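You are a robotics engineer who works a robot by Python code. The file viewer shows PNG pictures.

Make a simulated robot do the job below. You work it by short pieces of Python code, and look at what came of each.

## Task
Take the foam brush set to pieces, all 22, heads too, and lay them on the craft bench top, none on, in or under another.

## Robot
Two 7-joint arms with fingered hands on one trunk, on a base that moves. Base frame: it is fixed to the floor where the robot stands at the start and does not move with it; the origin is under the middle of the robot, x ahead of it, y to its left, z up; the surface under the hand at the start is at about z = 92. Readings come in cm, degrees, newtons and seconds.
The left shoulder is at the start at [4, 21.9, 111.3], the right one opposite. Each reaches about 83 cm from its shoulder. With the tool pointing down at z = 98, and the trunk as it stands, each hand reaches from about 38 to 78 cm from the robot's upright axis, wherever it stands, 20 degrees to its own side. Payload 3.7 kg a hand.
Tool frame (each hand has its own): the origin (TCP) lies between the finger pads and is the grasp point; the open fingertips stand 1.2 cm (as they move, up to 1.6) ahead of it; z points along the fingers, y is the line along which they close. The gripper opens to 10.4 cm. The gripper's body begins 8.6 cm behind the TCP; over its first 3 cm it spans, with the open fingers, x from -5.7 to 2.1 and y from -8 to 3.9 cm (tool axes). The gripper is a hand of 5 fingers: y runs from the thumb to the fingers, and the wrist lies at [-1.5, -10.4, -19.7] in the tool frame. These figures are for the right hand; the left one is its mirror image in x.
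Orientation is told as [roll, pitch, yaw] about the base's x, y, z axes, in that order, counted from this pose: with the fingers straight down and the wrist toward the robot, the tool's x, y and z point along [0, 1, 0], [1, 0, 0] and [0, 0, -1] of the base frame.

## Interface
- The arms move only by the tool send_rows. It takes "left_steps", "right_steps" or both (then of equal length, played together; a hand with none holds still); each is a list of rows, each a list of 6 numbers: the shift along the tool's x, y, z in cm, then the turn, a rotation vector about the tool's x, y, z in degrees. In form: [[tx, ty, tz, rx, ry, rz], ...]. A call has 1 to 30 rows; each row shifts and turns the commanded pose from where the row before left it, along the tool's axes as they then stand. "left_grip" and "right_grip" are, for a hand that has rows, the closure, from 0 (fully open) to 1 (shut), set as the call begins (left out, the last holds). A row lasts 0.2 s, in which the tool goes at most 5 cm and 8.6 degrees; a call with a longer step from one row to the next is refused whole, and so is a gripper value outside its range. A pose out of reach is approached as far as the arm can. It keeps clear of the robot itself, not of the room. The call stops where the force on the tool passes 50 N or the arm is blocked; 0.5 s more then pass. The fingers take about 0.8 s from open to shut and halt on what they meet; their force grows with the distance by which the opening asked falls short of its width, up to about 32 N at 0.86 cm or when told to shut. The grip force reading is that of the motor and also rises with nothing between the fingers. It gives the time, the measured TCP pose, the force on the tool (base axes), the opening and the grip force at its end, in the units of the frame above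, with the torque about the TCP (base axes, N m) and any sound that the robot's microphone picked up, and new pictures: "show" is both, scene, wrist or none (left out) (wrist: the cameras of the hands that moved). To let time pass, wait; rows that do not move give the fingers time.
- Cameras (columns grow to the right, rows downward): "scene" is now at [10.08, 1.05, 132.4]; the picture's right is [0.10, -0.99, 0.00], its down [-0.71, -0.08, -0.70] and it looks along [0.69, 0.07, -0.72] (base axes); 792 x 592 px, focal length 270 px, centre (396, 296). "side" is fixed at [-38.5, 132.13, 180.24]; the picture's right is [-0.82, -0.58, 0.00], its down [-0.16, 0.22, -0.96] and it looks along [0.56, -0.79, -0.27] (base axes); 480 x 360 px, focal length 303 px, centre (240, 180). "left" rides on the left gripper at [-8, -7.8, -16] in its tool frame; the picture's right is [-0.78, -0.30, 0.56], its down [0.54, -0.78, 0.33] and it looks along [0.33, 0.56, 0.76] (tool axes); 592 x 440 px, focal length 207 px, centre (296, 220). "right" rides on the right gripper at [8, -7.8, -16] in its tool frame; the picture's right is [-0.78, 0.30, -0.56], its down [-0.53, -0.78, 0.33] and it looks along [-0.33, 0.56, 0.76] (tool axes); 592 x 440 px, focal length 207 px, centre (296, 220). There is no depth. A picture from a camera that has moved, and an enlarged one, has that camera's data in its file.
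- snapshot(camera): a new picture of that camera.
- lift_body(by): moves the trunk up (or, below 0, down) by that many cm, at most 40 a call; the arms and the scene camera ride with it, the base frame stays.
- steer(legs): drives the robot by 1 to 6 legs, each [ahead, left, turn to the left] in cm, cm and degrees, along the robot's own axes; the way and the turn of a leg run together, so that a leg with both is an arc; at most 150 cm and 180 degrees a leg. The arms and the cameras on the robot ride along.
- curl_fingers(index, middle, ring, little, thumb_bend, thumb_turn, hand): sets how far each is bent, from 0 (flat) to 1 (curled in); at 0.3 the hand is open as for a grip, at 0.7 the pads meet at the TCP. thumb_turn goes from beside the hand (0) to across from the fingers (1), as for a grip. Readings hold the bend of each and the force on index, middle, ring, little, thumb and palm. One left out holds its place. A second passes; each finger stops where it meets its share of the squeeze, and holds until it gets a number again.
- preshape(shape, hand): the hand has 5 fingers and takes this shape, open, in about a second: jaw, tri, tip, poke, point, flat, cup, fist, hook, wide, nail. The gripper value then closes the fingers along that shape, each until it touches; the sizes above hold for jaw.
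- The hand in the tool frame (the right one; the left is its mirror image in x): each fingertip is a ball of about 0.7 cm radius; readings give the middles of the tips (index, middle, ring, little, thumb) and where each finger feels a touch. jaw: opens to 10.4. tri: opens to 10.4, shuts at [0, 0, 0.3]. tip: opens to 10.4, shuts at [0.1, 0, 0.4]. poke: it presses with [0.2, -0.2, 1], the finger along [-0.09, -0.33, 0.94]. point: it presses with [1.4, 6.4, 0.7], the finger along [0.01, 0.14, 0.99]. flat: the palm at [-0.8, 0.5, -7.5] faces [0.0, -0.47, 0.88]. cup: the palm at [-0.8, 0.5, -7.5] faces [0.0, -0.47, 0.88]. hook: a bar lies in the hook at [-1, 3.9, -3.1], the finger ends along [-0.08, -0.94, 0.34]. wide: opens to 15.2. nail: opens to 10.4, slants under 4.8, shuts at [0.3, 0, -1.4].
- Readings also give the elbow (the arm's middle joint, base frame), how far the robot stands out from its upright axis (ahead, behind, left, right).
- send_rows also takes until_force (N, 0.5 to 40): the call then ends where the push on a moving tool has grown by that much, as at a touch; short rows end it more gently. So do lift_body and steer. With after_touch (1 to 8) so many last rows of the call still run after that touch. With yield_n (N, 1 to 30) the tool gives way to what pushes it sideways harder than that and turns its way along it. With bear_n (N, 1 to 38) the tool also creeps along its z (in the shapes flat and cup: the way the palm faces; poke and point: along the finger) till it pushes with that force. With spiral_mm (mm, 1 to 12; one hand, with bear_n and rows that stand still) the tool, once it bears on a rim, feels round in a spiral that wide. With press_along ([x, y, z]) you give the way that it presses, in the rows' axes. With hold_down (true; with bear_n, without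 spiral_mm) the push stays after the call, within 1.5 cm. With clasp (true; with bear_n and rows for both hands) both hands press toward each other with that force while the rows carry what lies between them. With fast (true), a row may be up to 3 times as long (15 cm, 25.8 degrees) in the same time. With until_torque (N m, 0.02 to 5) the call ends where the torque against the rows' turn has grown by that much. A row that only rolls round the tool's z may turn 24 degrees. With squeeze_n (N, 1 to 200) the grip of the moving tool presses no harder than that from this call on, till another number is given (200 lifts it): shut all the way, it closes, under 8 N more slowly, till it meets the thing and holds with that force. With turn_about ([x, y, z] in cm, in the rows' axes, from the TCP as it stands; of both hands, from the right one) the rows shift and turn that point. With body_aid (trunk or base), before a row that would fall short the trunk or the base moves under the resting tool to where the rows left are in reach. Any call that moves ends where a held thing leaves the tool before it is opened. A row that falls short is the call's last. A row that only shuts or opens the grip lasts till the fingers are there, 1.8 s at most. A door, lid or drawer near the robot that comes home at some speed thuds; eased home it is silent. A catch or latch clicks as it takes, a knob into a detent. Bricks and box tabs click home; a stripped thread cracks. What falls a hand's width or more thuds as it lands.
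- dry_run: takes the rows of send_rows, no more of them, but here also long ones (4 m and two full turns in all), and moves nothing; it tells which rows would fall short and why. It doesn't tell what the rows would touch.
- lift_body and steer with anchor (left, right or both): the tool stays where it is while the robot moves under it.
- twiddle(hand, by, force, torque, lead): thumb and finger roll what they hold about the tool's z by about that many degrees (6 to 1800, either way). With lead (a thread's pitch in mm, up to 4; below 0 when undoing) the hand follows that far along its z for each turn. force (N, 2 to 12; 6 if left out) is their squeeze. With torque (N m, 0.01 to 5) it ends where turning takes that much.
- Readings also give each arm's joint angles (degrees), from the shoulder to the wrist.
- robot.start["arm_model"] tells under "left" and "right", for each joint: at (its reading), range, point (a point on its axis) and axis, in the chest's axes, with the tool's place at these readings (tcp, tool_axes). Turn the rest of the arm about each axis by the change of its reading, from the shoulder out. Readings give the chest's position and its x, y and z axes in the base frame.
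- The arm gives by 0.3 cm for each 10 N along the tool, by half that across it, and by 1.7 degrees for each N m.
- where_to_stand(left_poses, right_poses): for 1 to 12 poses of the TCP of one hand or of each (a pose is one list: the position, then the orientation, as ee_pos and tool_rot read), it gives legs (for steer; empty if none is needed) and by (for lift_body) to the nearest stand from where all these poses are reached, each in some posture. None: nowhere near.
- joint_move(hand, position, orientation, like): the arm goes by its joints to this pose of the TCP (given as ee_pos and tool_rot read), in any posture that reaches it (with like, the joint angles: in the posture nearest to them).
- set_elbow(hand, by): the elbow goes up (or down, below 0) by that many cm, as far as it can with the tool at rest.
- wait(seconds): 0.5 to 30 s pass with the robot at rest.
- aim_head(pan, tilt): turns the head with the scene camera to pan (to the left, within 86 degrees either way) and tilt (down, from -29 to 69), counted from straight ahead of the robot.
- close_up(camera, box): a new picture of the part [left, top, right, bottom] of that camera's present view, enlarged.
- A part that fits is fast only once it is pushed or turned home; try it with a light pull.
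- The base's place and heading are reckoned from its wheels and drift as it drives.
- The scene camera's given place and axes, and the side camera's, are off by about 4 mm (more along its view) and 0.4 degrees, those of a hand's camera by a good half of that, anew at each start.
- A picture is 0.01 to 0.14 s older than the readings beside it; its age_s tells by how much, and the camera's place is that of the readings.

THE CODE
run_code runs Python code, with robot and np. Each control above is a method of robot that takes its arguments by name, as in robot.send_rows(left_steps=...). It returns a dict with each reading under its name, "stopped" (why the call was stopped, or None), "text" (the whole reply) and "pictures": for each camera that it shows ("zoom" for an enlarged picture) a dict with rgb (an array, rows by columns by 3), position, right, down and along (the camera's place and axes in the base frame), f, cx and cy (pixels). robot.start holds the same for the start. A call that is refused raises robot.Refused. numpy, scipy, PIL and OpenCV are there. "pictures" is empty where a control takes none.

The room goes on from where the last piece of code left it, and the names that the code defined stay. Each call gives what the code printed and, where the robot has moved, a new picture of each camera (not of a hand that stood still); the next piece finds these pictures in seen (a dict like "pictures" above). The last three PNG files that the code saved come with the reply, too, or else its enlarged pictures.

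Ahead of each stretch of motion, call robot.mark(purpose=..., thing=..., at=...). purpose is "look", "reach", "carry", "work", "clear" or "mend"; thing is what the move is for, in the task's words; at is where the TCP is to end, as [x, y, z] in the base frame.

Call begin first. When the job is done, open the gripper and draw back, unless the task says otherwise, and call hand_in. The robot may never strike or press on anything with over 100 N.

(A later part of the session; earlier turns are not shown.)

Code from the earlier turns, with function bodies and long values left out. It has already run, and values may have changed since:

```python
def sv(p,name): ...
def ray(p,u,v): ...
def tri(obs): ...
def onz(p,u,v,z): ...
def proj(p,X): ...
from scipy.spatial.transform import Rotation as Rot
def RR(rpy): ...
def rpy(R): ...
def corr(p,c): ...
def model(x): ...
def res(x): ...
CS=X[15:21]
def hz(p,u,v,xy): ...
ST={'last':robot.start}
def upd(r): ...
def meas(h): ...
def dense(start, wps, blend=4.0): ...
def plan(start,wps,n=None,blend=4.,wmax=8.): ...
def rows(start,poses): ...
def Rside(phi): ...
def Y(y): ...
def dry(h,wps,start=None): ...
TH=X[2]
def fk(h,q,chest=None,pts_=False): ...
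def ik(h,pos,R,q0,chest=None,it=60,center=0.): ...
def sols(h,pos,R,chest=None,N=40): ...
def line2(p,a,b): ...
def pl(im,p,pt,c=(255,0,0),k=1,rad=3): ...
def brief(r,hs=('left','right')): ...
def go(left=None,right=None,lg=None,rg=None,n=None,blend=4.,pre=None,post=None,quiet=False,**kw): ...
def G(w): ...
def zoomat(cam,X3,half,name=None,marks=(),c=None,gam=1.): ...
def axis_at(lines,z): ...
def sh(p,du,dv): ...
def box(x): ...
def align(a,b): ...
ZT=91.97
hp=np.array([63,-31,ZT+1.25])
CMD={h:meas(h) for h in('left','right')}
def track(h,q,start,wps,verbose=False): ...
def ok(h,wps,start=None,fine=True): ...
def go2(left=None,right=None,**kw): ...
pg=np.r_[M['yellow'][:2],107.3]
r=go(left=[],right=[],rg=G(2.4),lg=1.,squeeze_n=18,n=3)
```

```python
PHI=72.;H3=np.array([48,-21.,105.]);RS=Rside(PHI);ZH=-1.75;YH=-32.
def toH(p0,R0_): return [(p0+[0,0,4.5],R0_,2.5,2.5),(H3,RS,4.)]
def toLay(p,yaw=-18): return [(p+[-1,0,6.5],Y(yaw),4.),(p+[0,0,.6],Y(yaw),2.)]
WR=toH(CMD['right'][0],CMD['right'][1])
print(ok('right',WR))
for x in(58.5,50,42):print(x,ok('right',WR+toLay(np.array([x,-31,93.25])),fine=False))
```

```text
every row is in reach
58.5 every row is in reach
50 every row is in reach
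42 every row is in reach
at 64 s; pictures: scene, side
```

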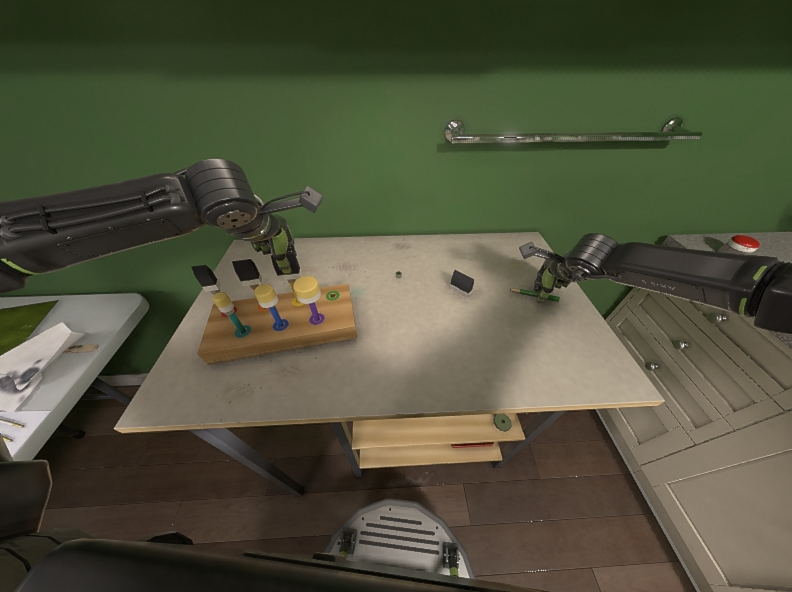

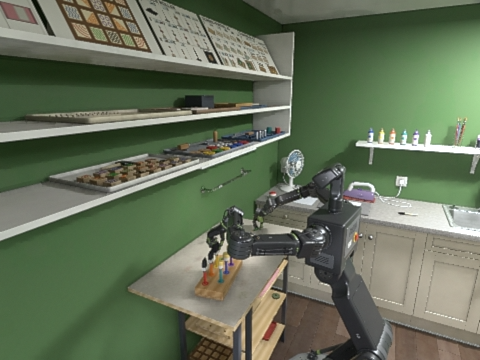

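```python
OFF=np.array([0.15,-.1])   # usual place of the brush axis in the left tool frame (x,y)
def fetch(pg,via,zL,yaw0=TH):
    tg=H3+RS@[0,-.05,ZH];Lh=np.r_[tg[:2],zL]-Y(YH)@np.r_[OFF,0]
    WL=[(pg+[0,0,6.6],Y(yaw0),2.,1.5)]+[(np.r_[v,zL+.3],Y(yw),4.) for v,yw in via]+[(Lh+RS[:,2]*8,Y(YH),4.5),(Lh,Y(YH),2.5)]
    return WL,Lh
def lookH(names=('a.png','b.png','c.png')):
    r=ST['last'];pR,RRr=meas('right')
    mk=[pR+RRr@[k,-.05,ZH] for k in range(-5,5)]
    return zoomat('right',H3+[0,0,3],75,names[0],mk),zoomat('scene',H3+[0,0,1],36,names[1],mk,CS,.8),zoomat('left',H3+RS@[0,0,ZH],37,names[2],mk)
WL,LH=fetch(pg,[((54.5,15),5)],113.6)
robot.mark(purpose='carry',thing='yellow foam brush',at=LH.tolist())
r=go2(left=WL,right=WR,rg=G(3.6),post={'right':3})
za,zb,zl=lookH()
```

```text
t 69.2 stopped None
  left [47.29, -22.85, 113.69] [0.1, -0.2, -32.3] F [0.4, 0.1, 0.0] T [-0.02, 0.0, 0.01] w 1.17 18.2 [9.4, 7.6, 0.0, 0.0, 17.0, 0.0] el [33.26, 12.9, 130.36] q [107. -13. -87.  69.  76. -71.  54.]
  right [48.0, -21.1, 105.04] [89.9, -0.2, -18.1] F [-0.2, -0.2, 0.7] T [-0.03, 0.01, -0.01] w 3.65 0.1 [0.1, 0.0, 0.0, 0.0, 0.0, 0.0] el [6.79, -50.98, 108.57] q [   3.   66.  -24.  115. -134.   -8.  -77.]
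  > left joints allow a turn about the tool's z of: [70.0, -30.0]
  > right joints allow a turn about the tool's z of: [360.0, -140.0]
at 69 s; pictures: scene, right, left, side, a.png, b.png, c.png
```

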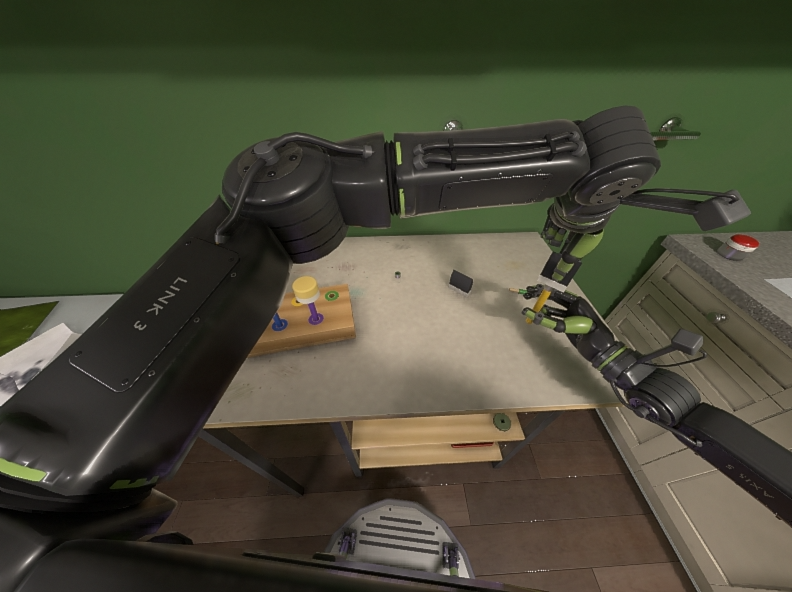

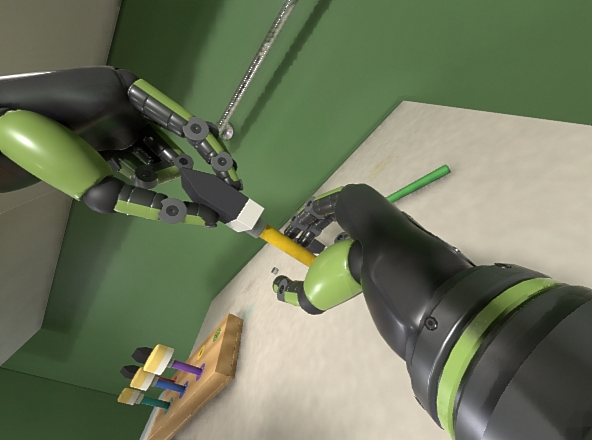

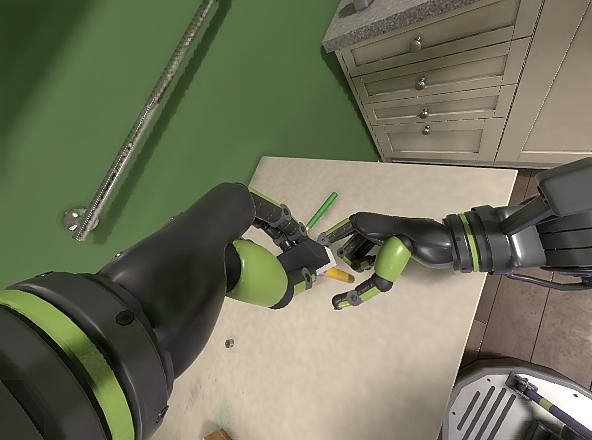

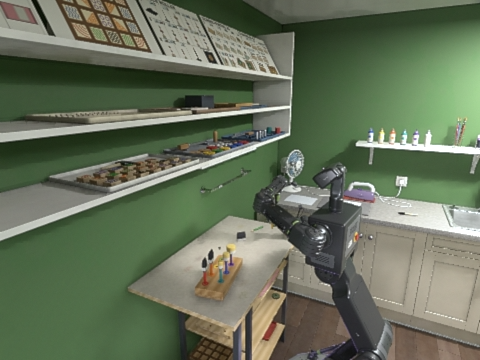

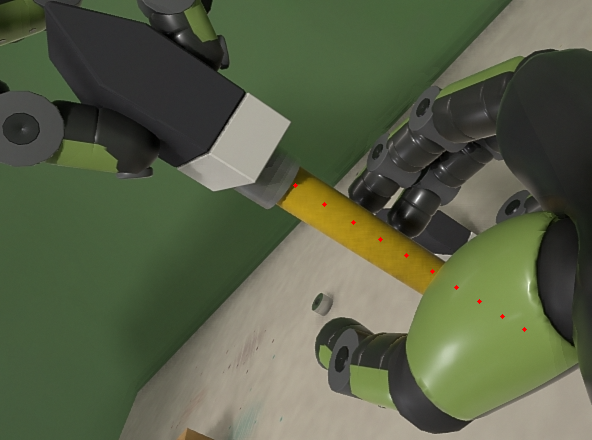

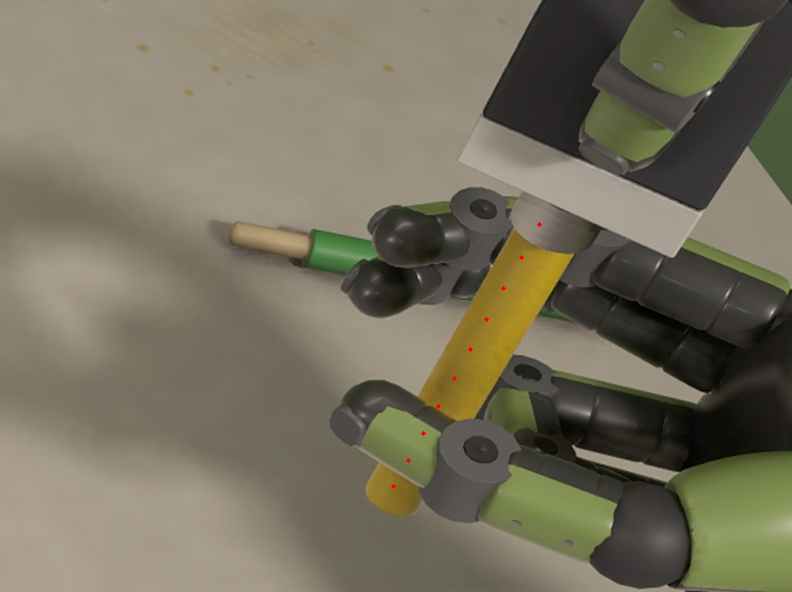

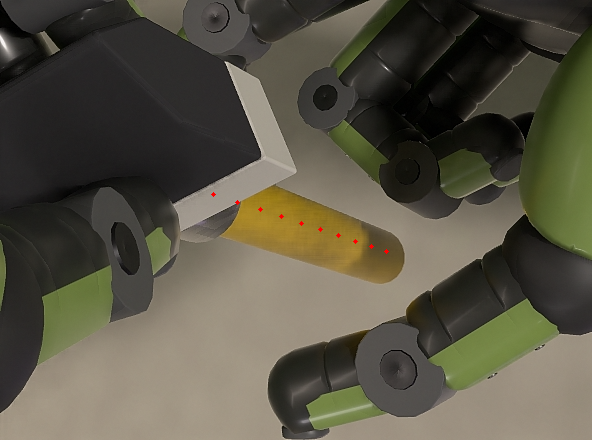

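```python
robot.mark(purpose='reach',thing='handle of the yellow foam brush',at=H3.tolist())
r=go(right=[],rg=1.,squeeze_n=30,n=3);brief(r,['left']);print(r.get('right_touch'),r['right_fingertips'])
za,zb,zl=lookH()
```

```text
t 71.3 stopped None
  right [48.03, -21.11, 105.01] [90.0, 0.0, -18.1] F [1.8, -0.9, -0.2] T [0.05, 0.13, 0.02] w 0.0 29.5 [17.5, 0.0, 0.1, 0.0, 27.7, 0.0] el [6.79, -50.98, 108.57] q [   3.   66.  -25.  115. -134.   -8.  -77.]
  > right joints allow a turn about the tool's z of: [360.0, -140.0]
t 71.3 stopped None
  left [47.24, -22.87, 113.7] [0.0, -0.1, -32.3] F [-2.3, 0.3, 1.2] T [-0.01, 0.02, 0.02] w 1.15 17.7 [9.3, 7.1, 0.0, 0.0, 18.1, 0.0] el [33.26, 12.9, 130.36] q [107. -13. -87.  69.  76. -71.  54.]
  > right joints allow a turn about the tool's z of: [360.0, -140.0]
[[0.94, 0.66, -1.58], None, None, None, [0.11, -0.27, -0.6]] [[1.05, 0.32, 0.4], [-0.91, -0.31, -0.22], [-2.43, -0.75, -6.16], [-3.49, -0.78, -6.62], [0.07, -0.21, 0.1]]
at 71 s; pictures: scene, right, side, a.png, b.png, c.png
```

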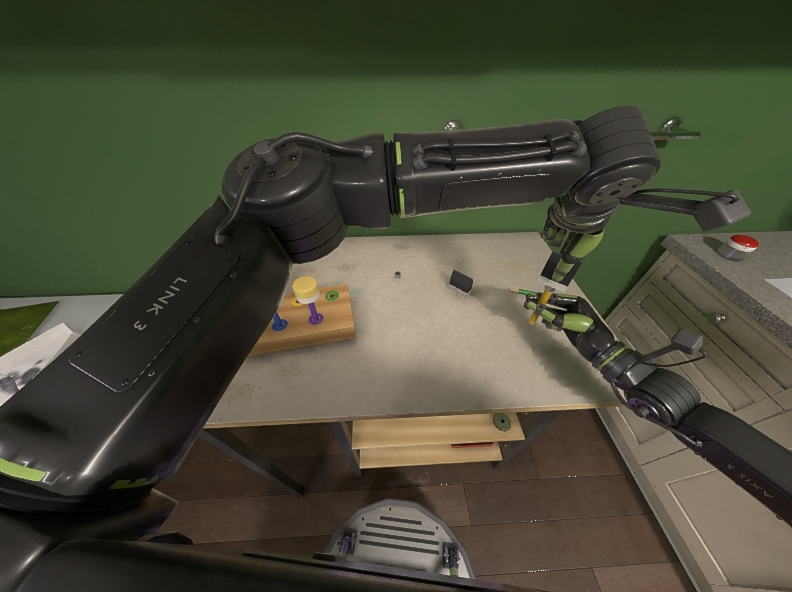

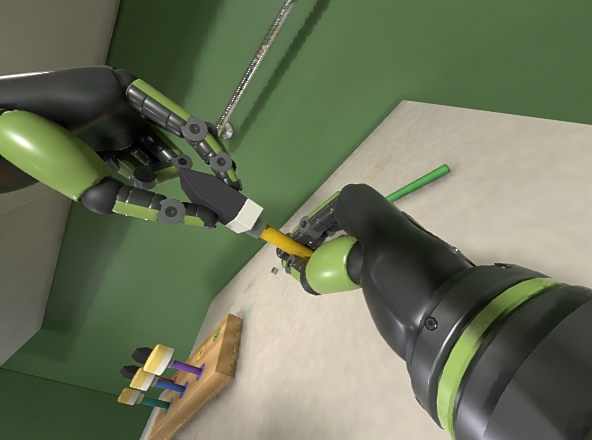

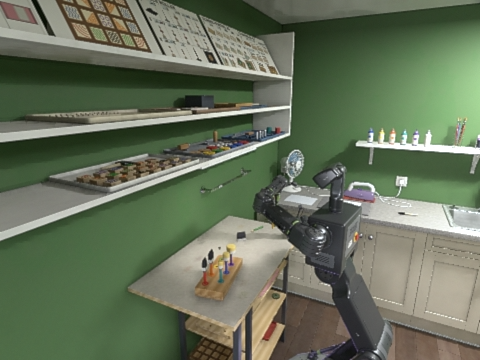

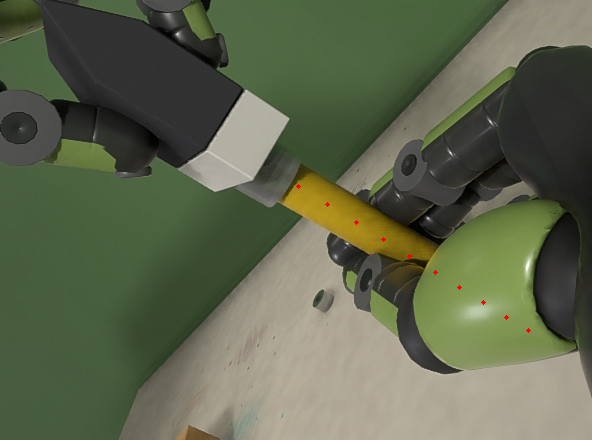

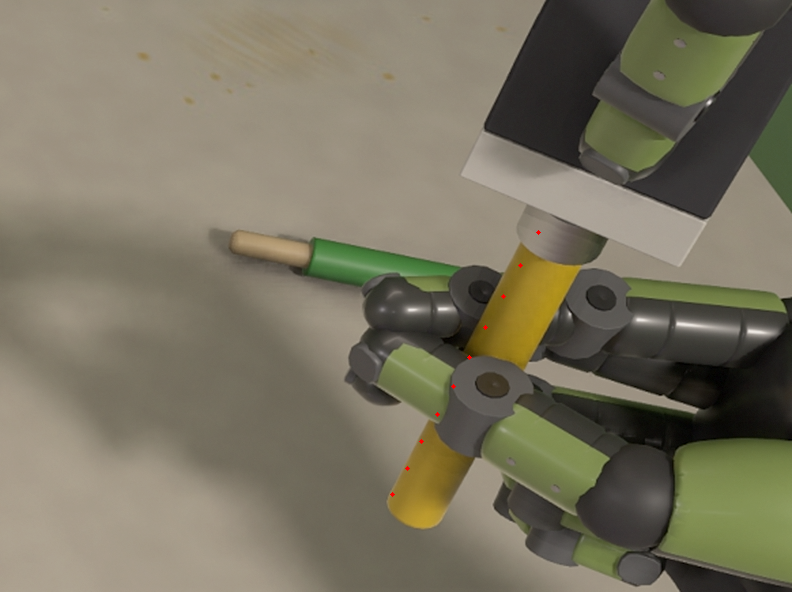

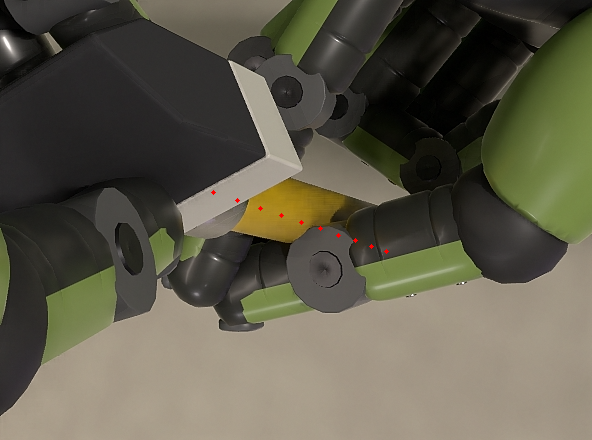

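```python
robot.mark(purpose='work',thing='head of the yellow foam brush',at=(LH+[0,0,3]).tolist())
r=go(left=[(LH+[0,0,3.0],Y(YH),.5)],until_force=18);brief(r,['right']);print(r.get('right_touch'),r['right_fingertips'],r['right_bend'],r.get('left_touch'))
za=zoomat('right',H3+[0,0,6],80,'a.png');zb=zoomat('scene',H3+[0,0,3.5],40,'b.png',c=CS,gam=.8)
```

```text
!! left off by [-0.32  0.05  0.04]
t 73.4 stopped None
  left [47.1, -22.78, 116.64] [0.1, -0.2, -32.3] F [0.2, 0.1, -0.5] T [0.01, -0.03, 0.0] w 1.02 17.7 [8.7, 7.9, 0.1, 0.0, 16.7, 0.0] el [32.55, 12.5, 132.14] q [110. -13. -86.  66.  80. -73.  51.]
  > left joints allow a turn about the tool's z of: [70.0, -20.0]
  > heard: pop, thud
t 73.4 stopped None
  right [48.0, -21.11, 105.05] [90.0, -0.3, -18.1] F [-0.3, 0.6, -0.3] T [0.0, -0.01, -0.02] w 0.0 30.2 [0.0, 0.0, 0.0, 0.0, 0.1, 0.0] el [6.58, -50.62, 108.35] q [   3.   66.  -24.  115. -134.   -8.  -77.]
  > left joints allow a turn about the tool's z of: [70.0, -20.0]
  > heard: pop, thud
None [[0.86, 0.08, 0.28], [-1.0, -0.7, -0.4], [-2.49, -0.5, -6.58], [-3.72, -0.62, -7.13], [-0.02, 0.46, -0.22]] [0.71, 0.75, 1.0, 1.0, 0.77, 1.0] [[-0.86, 0.92, 0.39], [0.79, 0.89, 0.36], None, None, [-0.09, -0.85, 0.27]]
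at 74 s; pictures: scene, left, side, a.png, b.png
```

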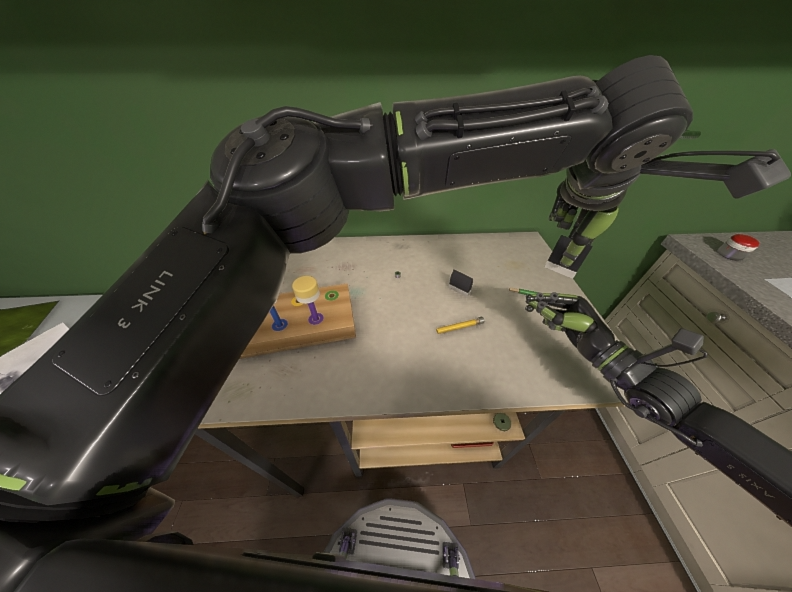

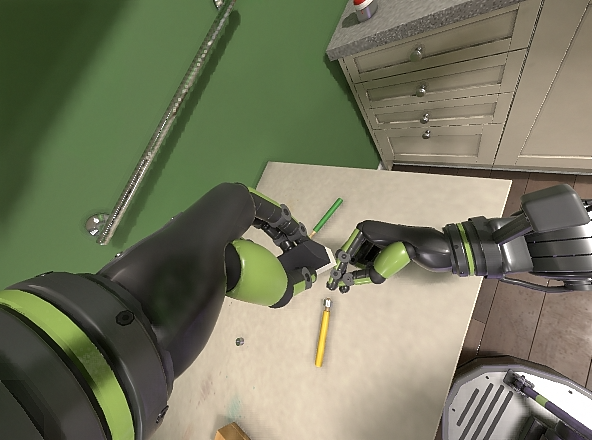

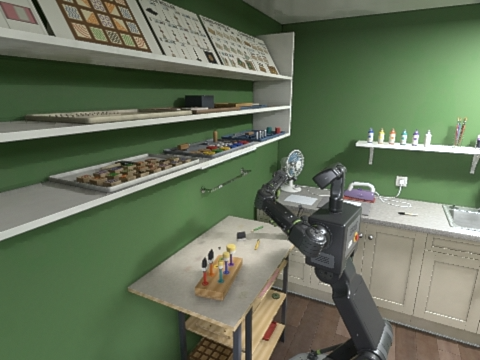

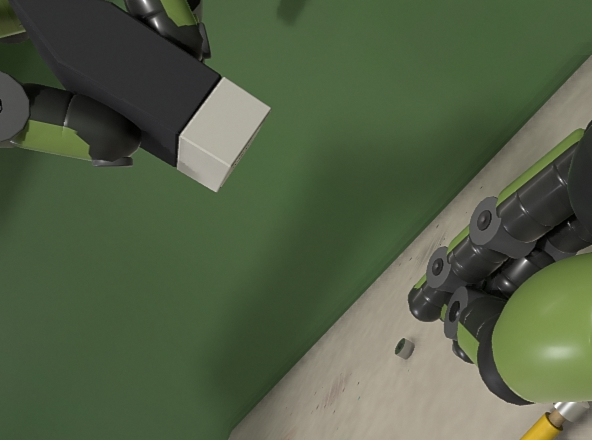

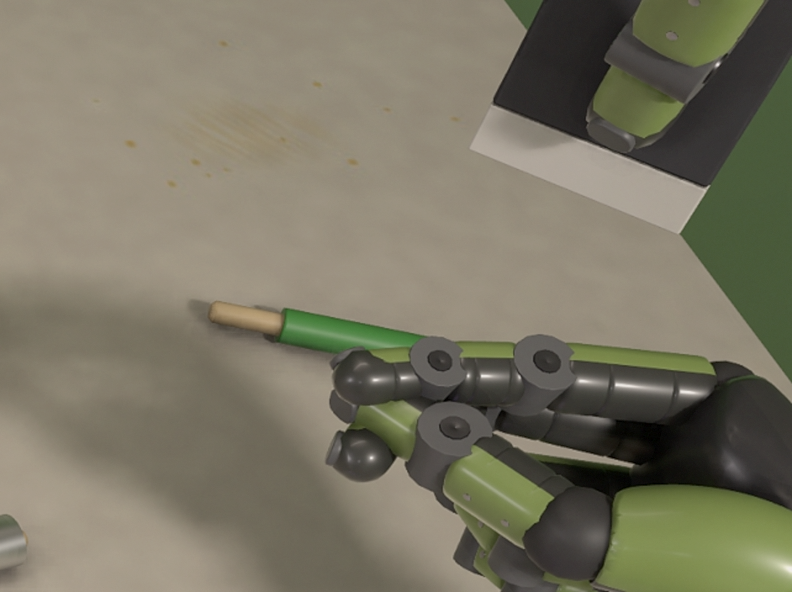

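```python
sc=corr(seen['scene'],CS);c=onz(sc,460,324,92.6);print(c)
zb=zoomat('scene',c,26,'b.png',c=CS);zl=zoomat('left',c,48,'c.png');za=zoomat('right',c+[0,-3,0],45,'a.png')
```

```text
[ 51.07 -10.47  92.6 ]
at 74 s; pictures: b.png, c.png, a.png
```

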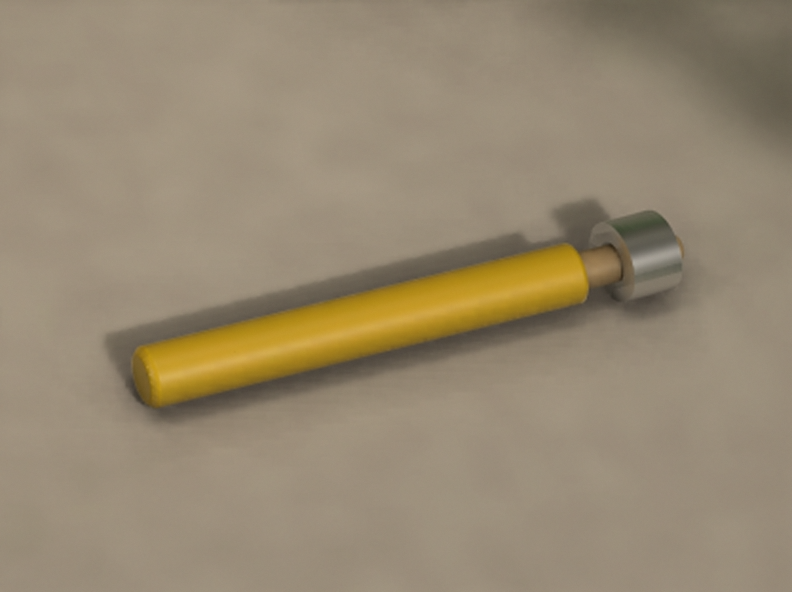

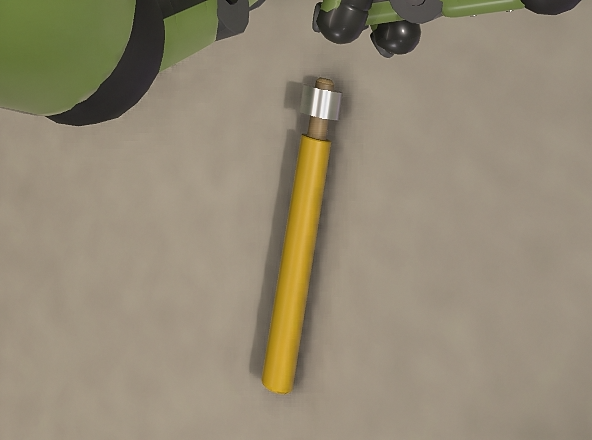

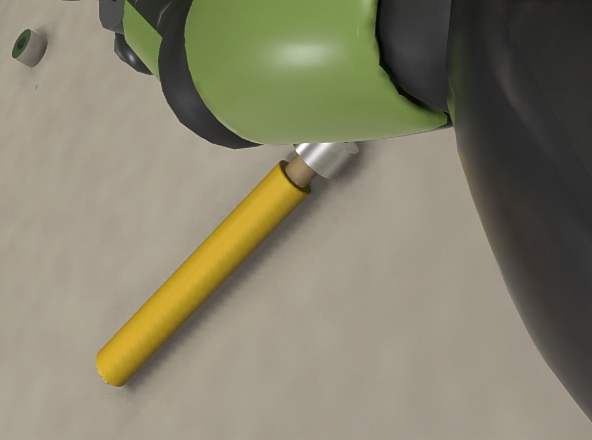

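```python
def SC(z): return sh(z,z['f']*.0018,z['f']*.0027)
def LC(z): return sh(z,-z['f']*.0008,z['f']*.0065)
for nm,a,b,zz in(('end',(148,376),(278,385),92.57),('collar',(639,255),(321,103),92.77),('shoulder',(578,273),(316,140),92.72)):
    print(nm,tri([(SC(zb),*a),(LC(zl),*b)]),onz(SC(zb),*a,zz),onz(LC(zl),*b,zz),onz(zb,*a,zz),onz(zl,*b,zz))
pL,RL=meas('left')
def headpts(w,foot=3.42,off=(0,0)):
    return [pL+RL@[off[0]+a*w/2,off[1]+b*.8,foot-c*1.25] for a in(-1,1) for b in(-1,1) for c in(0,1)]
mk=headpts(4.45)
z1=zoomat('right',pL-[0,0,2],50,'a.png',mk);z2=zoomat('scene',pL-[0,0,2],30,'b.png',mk,CS,.8);z3=zoomat('left',pL-[0,0,2],37,'c.png',mk)
```

```text
end (array([48.67, -5.19, 92.57]), [0.05, 0.05]) [48.72 -5.17 92.57] [48.63 -5.23 92.57] [48.53 -5.28 92.57] [48.54 -5.03 92.57]
collar (array([ 52.69, -15.27,  92.84]), [0.03, 0.03]) [ 52.72 -15.3   92.77] [ 52.75 -15.23  92.77] [ 52.51 -15.39  92.77] [ 52.64 -15.    92.77]
shoulder (array([ 52.05, -13.93,  92.9 ]), [0.05, 0.05]) [ 52.15 -14.01  92.72] [ 52.16 -13.85  92.72] [ 51.94 -14.1   92.72] [ 52.06 -13.63  92.72]
at 74 s; pictures: a.png, b.png, c.png
```

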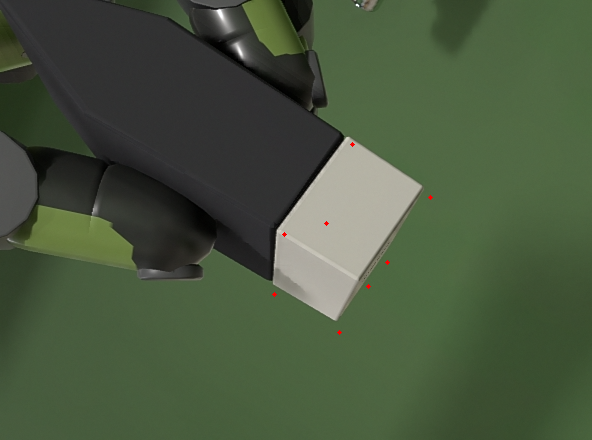

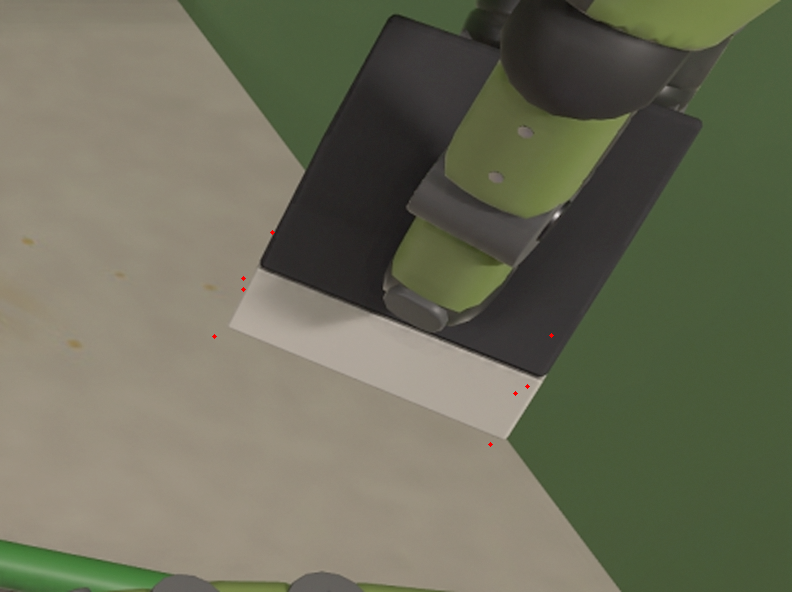

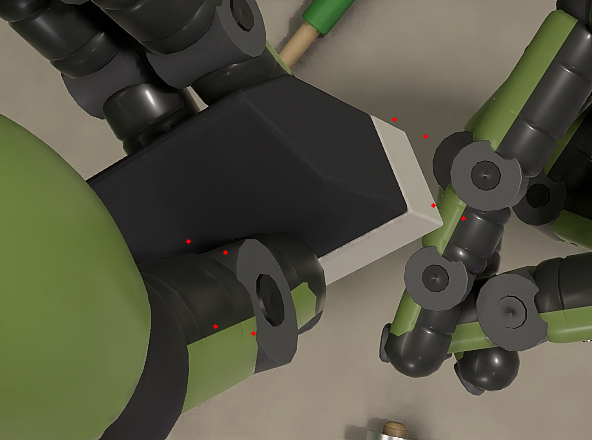

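```python
def set_head(xy,foot,wopen,name,via=None,yaw=-30,right=None,rg=None,Rp=None,hb=None):
    Rp=Y(yaw) if Rp is None else Rp
    sp=np.r_[xy,ZT]-Rp@(np.array([0,0,foot]) if hb is None else hb)
    W=([(np.array(v,float),Rp,3.5) for v in via] if via else [])+[(sp+[0,0,8.5],Rp,3.8),(sp+[0,0,.6],Rp,2.)]
    robot.mark(purpose='carry',thing='head of the %s foam brush'%name,at=sp.tolist())
    r=go2(left=W,right=right,rg=rg,post={'right':2})
    r=go(left=[(sp+[0,0,-.6],Rp,.35)],until_force=2.5)
    assert r['stopped'],'no touch'
    robot.mark(purpose='clear',thing='head of the %s foam brush'%name,at=(sp+[0,0,6]).tolist())
    r=go(left=[],lg=G(wopen))
    return sp
HB=H3-RS[:,2]*13
sp=set_head((64.5,-2),3.28,3.2,'yellow',via=[(54,-13,114)],right=[(HB,RS,2.5)],rg=G(3.0))
z=zoomat('scene',sp,30,'b.png',c=CS,gam=.8)
```

```text
t 77.1 stopped None
  left [64.49, -2.03, 95.86] [0.0, 0.0, -30.4] F [-0.7, 0.0, 0.3] T [0.03, -0.02, 0.0] w 1.02 17.3 [8.8, 7.7, 0.0, 0.0, 16.6, 0.0] el [35.48, 25.72, 118.77] q [ 85.  10. -93.  60.  73. -50.  25.]
  right [43.95, -33.34, 104.98] [90.0, -0.3, -18.1] F [0.3, -0.1, 0.7] T [-0.01, -0.01, 0.03] w 2.98 0.0 [0.0, 0.0, 0.1, 0.1, 0.0, 0.0] el [6.41, -53.55, 123.77] q [ -18.   96.  -24.  106. -121.  -45.  -73.]
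  > left joints allow a turn about the tool's z of: [40.0, -80.0]
  > right joints allow a turn about the tool's z of: [150.0, -120.0]
t 78.6 stopped stopped in row 5 (left hand): the force on the tool changed by as much as was asked; the commanded pose now lies on the row's line, as far along as the tool got
  left [64.53, -2.08, 95.14] [0.0, 0.0, -30.4] F [0.2, 0.6, 0.4] T [-0.01, 0.0, 0.02] w 1.02 18.4 [8.9, 8.2, 0.0, 0.0, 17.1, 0.0] el [35.4, 25.37, 118.47] q [ 84.  10. -93.  59.  72. -49.  25.]
  > left joints allow a turn about the tool's z of: [40.0, -80.0]
  > stopped in row 5 (left hand): the force on the tool changed by as much as was asked; the commanded pose now lies on the row's line, as far along as the tool got
t 80.1 stopped None
  left [64.54, -2.07, 95.1] [0.0, 0.0, -30.4] F [-0.6, -0.9, 0.7] T [-0.01, -0.03, 0.01] w 3.12 0.0 [0.0, 0.1, 0.0, 0.0, 0.0, 0.1] el [35.4, 25.37, 118.47] q [ 84.  10. -93.  59.  72. -49.  25.]
  > left joints allow a turn about the tool's z of: [40.0, -80.0]
at 80 s; pictures: scene, right, left, side, b.png
```

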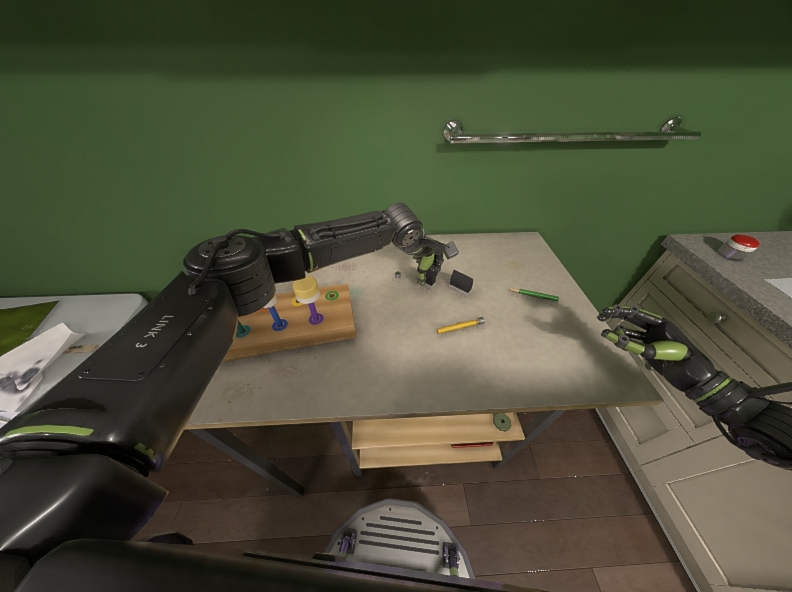

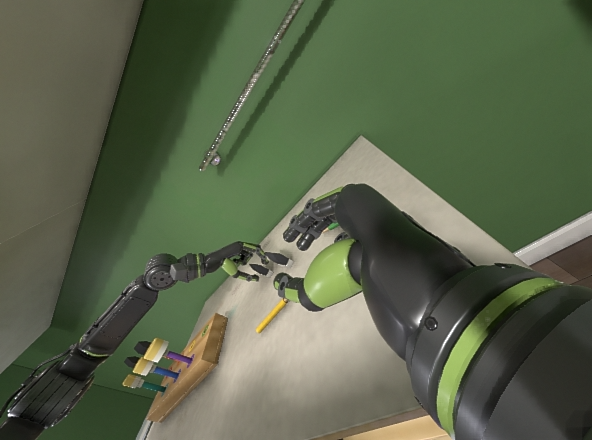

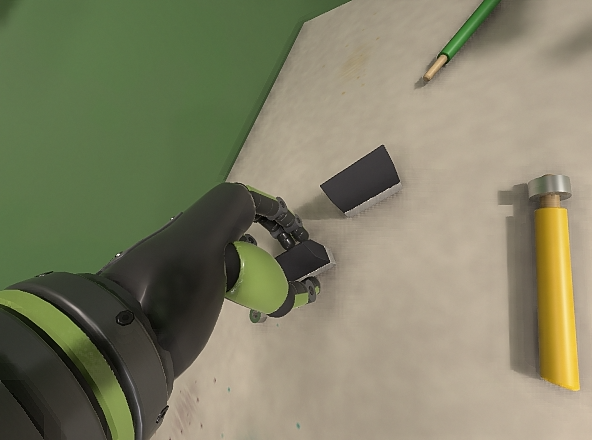

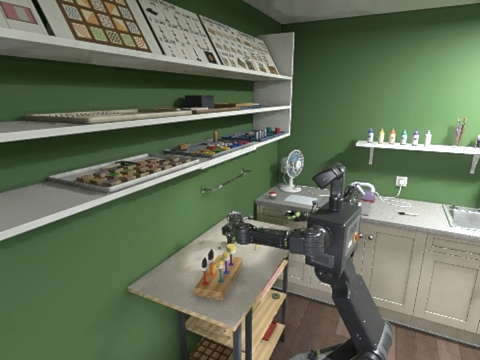

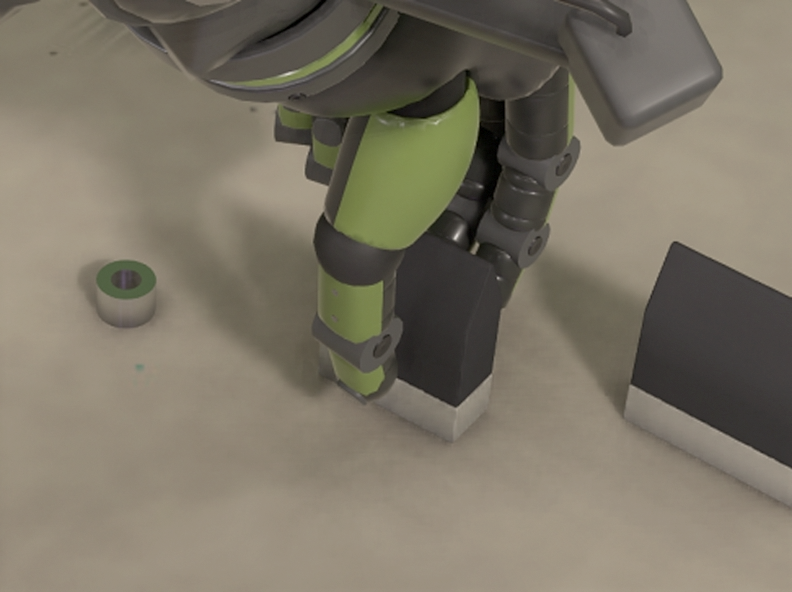

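```python
e0=np.array([48.67,-5.19]);c0=np.array([52.70,-15.27]);ud=np.r_[(c0-e0)/np.linalg.norm(c0-e0),0];yw=np.degrees(np.arctan2(ud[1],ud[0]))+90;print(yw)
pc=np.r_[c0,ZT+1.27]
W=[(CMD['left'][0]+[0,0,6],Y(-30),2.5,2.),(pc+[0,0,7.5],Y(yw),4.),(pc+[0,0,2.2],Y(yw),2.)]
print(ok('left',W));print(ok('left',W+[(pc,Y(yw)),(pc+ud*2.8,Y(yw))]))
print(ok('right',[(pc+[0,0,7.5],Y(yw),4.),(pc,Y(yw)),(pc+ud*2.8,Y(yw))]))
print(ok('right',[(H3,RS)]+toLay(np.array([58.5,-31,93.25])),fine=False))
```

```text
21.791608634666176
every row is in reach
left hand would fall short: row 13 (row 13: joint 2 at its end (1 is at the shoulder); short by 0.8 cm and 0.0 degrees; no clear posture reaches the last pose from here; it does with the base 10.0 cm ahead and 0.0 to the left; it does with the tool turned by [-6.0, -14.0, 0.0] degrees about the base axes; with body_aid the robot looks for a place from which the rows are in reach)
every row is in reach
every row is in reach
at 80 s; pictures: scene, side
```

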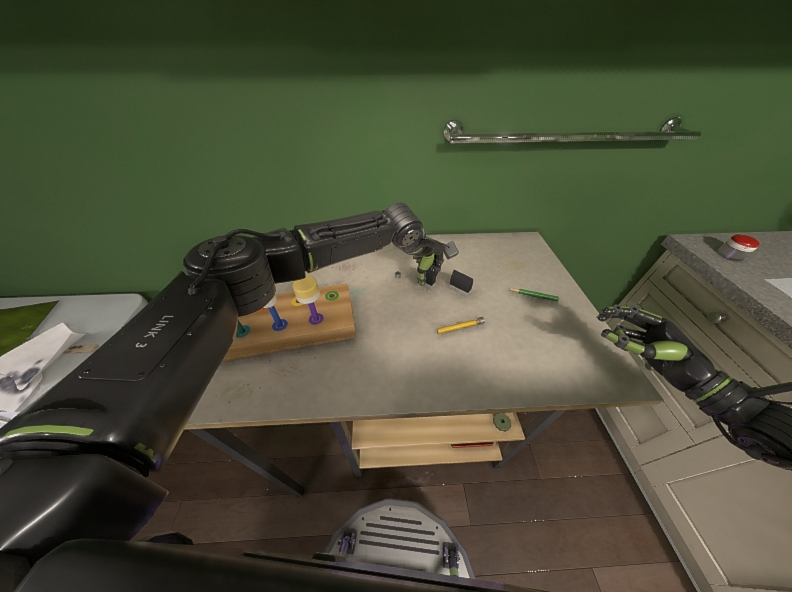

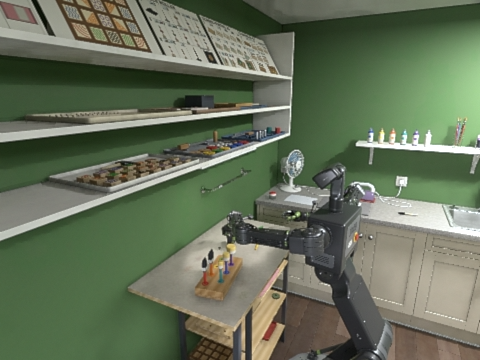

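```python
Rm=Rot.from_rotvec(np.radians(-7)*np.array([-ud[1],ud[0],0])).as_matrix()@Y(yw);print(rpy(Rm),Rm@[0,0,-1])
pc=np.r_[c0,ZT+.93]-Rm@[0,.1,.35];print(pc)
W=[(CMD['left'][0]+[0,0,6],Y(-30),2.5,2.),(pc+[0,0,8],Rm,4.),(pc+[0,0,2.4],Rm,2.)]
t=ok('left',W+[(pc,Rm),(pc+ud*2.8+[0,0,.2],Rm)]);print(t);assert t.startswith('every')
robot.mark(purpose='mend',thing='collar on the fallen yellow handle',at=pc.tolist())
r=go2(left=W)
pL,RL=meas('left');mk=[np.r_[c0,92.8],np.r_[e0,92.57]]+[pL+RL@np.array(t) for t in r['left_fingertips']]
zl=zoomat('left',np.r_[c0,93.5],37,'c.png',mk);za=zoomat('right',np.r_[c0,93.5],37,'a.png',mk)
```

```text
[-7.    0.   21.79] [-0.05  0.11  0.99]
[ 52.59 -15.27  93.25]
every row is in reach
!! left off by [-0.2  -0.27  0.06]
t 83.0 stopped None
  left [52.39, -15.54, 95.71] [-7.0, 0.2, 21.9] F [-0.1, 0.3, -0.1] T [-0.01, 0.01, -0.02] w 3.11 0.1 [0.1, 0.0, 0.0, 0.0, 0.0, 0.0] el [34.41, 12.97, 117.58] q [ 82. -13. -92.  67.  46. -89. 106.]
  > left joints allow a turn about the tool's z of: [140.0, -20.0]
at 83 s; pictures: scene, left, side, c.png, a.png
```

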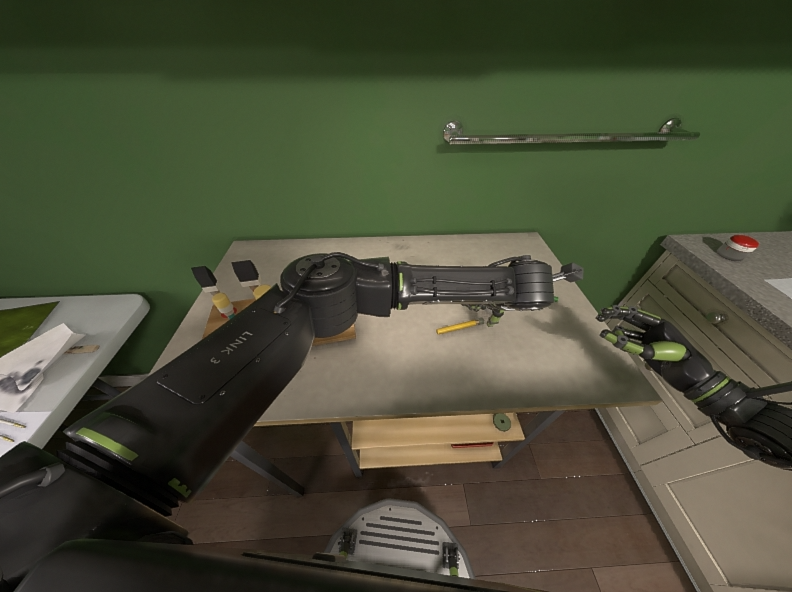

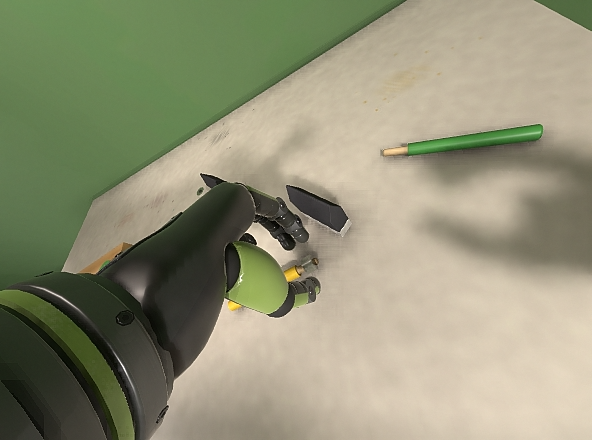

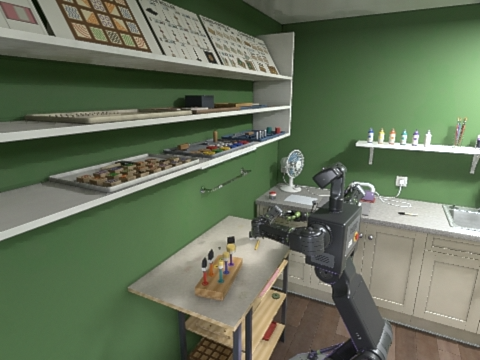

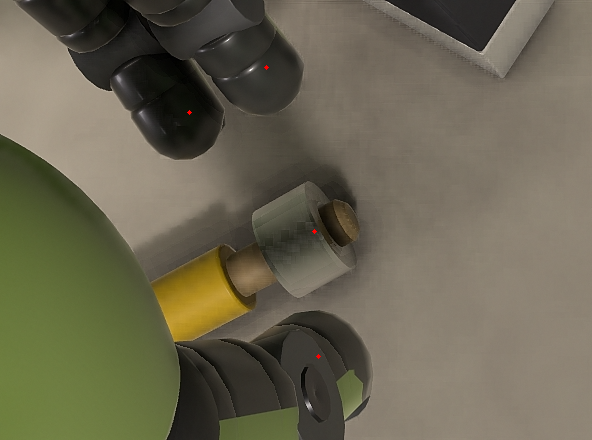

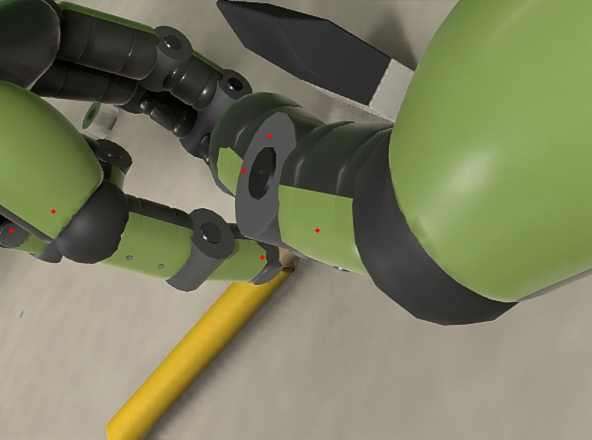

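```python
c1=onz(sh(zl,-3,6),304,239,92.78);print(c1)
c1=(c1[:2]*2+c0)/3
CMD['left']=meas('left')
pc=np.r_[c1,ZT+.92]-Rm@[0,.1,.35]
r=go(left=[(pc,Rm,.8)],lg=G(2.7),until_force=3)
r=go(left=[],lg=1.,squeeze_n=6,n=4);print(r['left_fingertips'],r.get('left_touch'))
zl=zoomat('left',np.r_[c0,93],37,'c.png');za=zoomat('right',np.r_[c0,93.5],37,'a.png')
```

```text
[ 52.68 -15.12  92.78]
t 85.2 stopped stopped in row 5 (left hand): the force on the tool changed by as much as was asked; the commanded pose now lies on the row's line, as far along as the tool got
  left [52.76, -15.04, 93.3] [-7.0, 0.1, 21.9] F [0.6, 0.9, 1.4] T [0.02, 0.01, -0.01] w 2.65 0.1 [0.0, 1.6, 0.0, 0.0, 0.1, 0.1] el [33.87, 13.2, 115.55] q [ 79. -12. -93.  66.  43. -87. 106.]
  > left joints allow a turn about the tool's z of: [80.0, -20.0]
  > stopped in row 5 (left hand): the force on the tool changed by as much as was asked; the commanded pose now lies on the row's line, as far along as the tool got
t 86.9 stopped None
  left [52.77, -15.06, 93.29] [-7.0, 0.1, 21.9] F [0.9, 0.2, 0.2] T [0.01, -0.03, -0.03] w 0.97 6.2 [0.9, 5.4, 0.0, 0.0, 4.5, 0.0] el [33.87, 13.2, 115.55] q [ 79. -12. -93.  66.  43. -87. 106.]
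  > left joints allow a turn about the tool's z of: [80.0, -20.0]
[[-0.84, 0.65, 0.33], [0.93, 1.23, 0.38], [2.54, -0.66, -6.19], [3.65, -0.75, -6.76], [-0.05, -1.12, 0.24]] [[-0.33, 0.6, 0.21], [0.83, 0.8, 0.51], None, None, [0.15, -0.76, 0.25]]
at 87 s; pictures: scene, left, side, c.png, a.png
```

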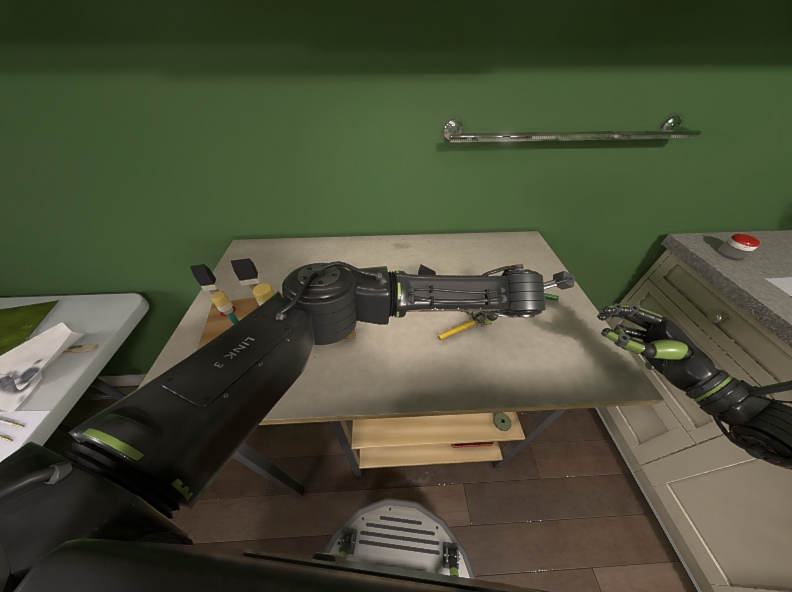

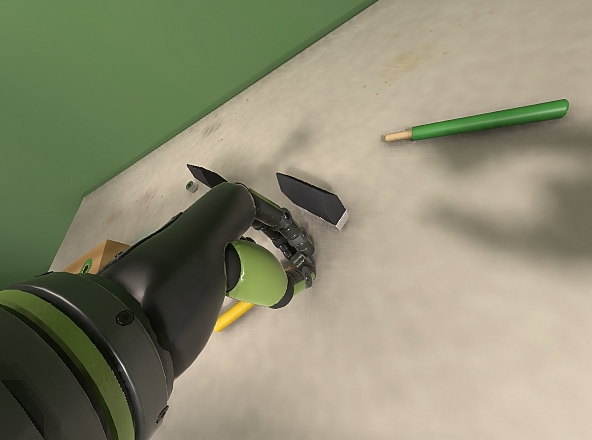

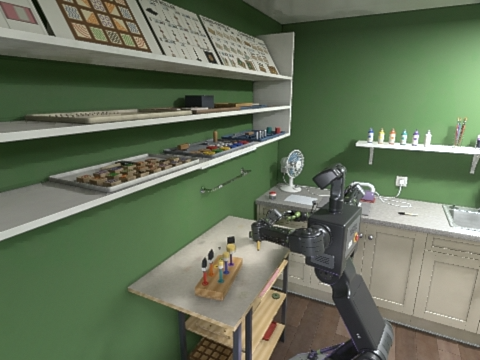

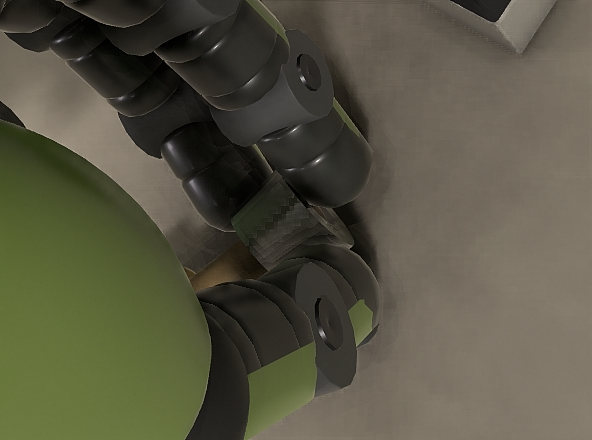

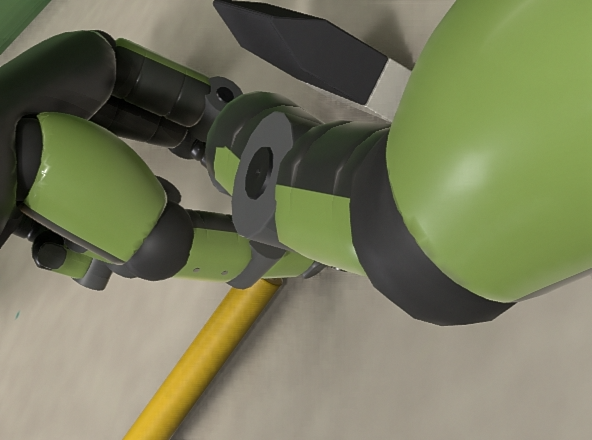

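```python
sc=SC(corr(seen['scene'],CS));e1=onz(sc,440,337,92.57);e2=onz(sc,470,323.5,92.7);ud2=e2-e1;ud2[2]=0;ud2/=np.linalg.norm(ud2);print(e1,e2,ud2)
p0=CMD['left'][0]
r=go2(left=[(p0+ud2*2.2+[0,0,.15],Rm,.6)]);print(r['left_fingertips'],r.get('left_touch'))
zl=zoomat('left',np.r_[c0,93],50,'c.png');zb=zoomat('scene',np.r_[c0,92.7]-ud2*3,28,'b.png',c=CS,gam=.8)
```

```text
[46.97 -5.68 92.57] [ 51.43 -12.67  92.7 ] [ 0.54 -0.84  0.  ]
t 88.4 stopped None
  left [54.0, -16.94, 93.52] [-7.0, -0.3, 21.9] F [0.8, -0.8, 0.1] T [0.04, -0.02, 0.02] w 1.06 5.9 [0.9, 5.1, 0.0, 0.1, 4.9, 0.0] el [33.45, 11.11, 115.89] q [ 79. -17. -92.  58.  43. -85. 103.]
  > left joints allow a turn about the tool's z of: [130.0, -10.0]
[[-0.84, 0.71, 0.34], [0.93, 1.23, 0.38], [2.49, -0.44, -6.48], [3.74, -0.5, -7.08], [-0.05, -1.32, 0.22]] [[-0.26, 0.6, 0.25], [0.63, 0.81, 0.3], None, None, [0.23, -0.69, 0.35]]
at 88 s; pictures: scene, left, side, c.png, b.png
```

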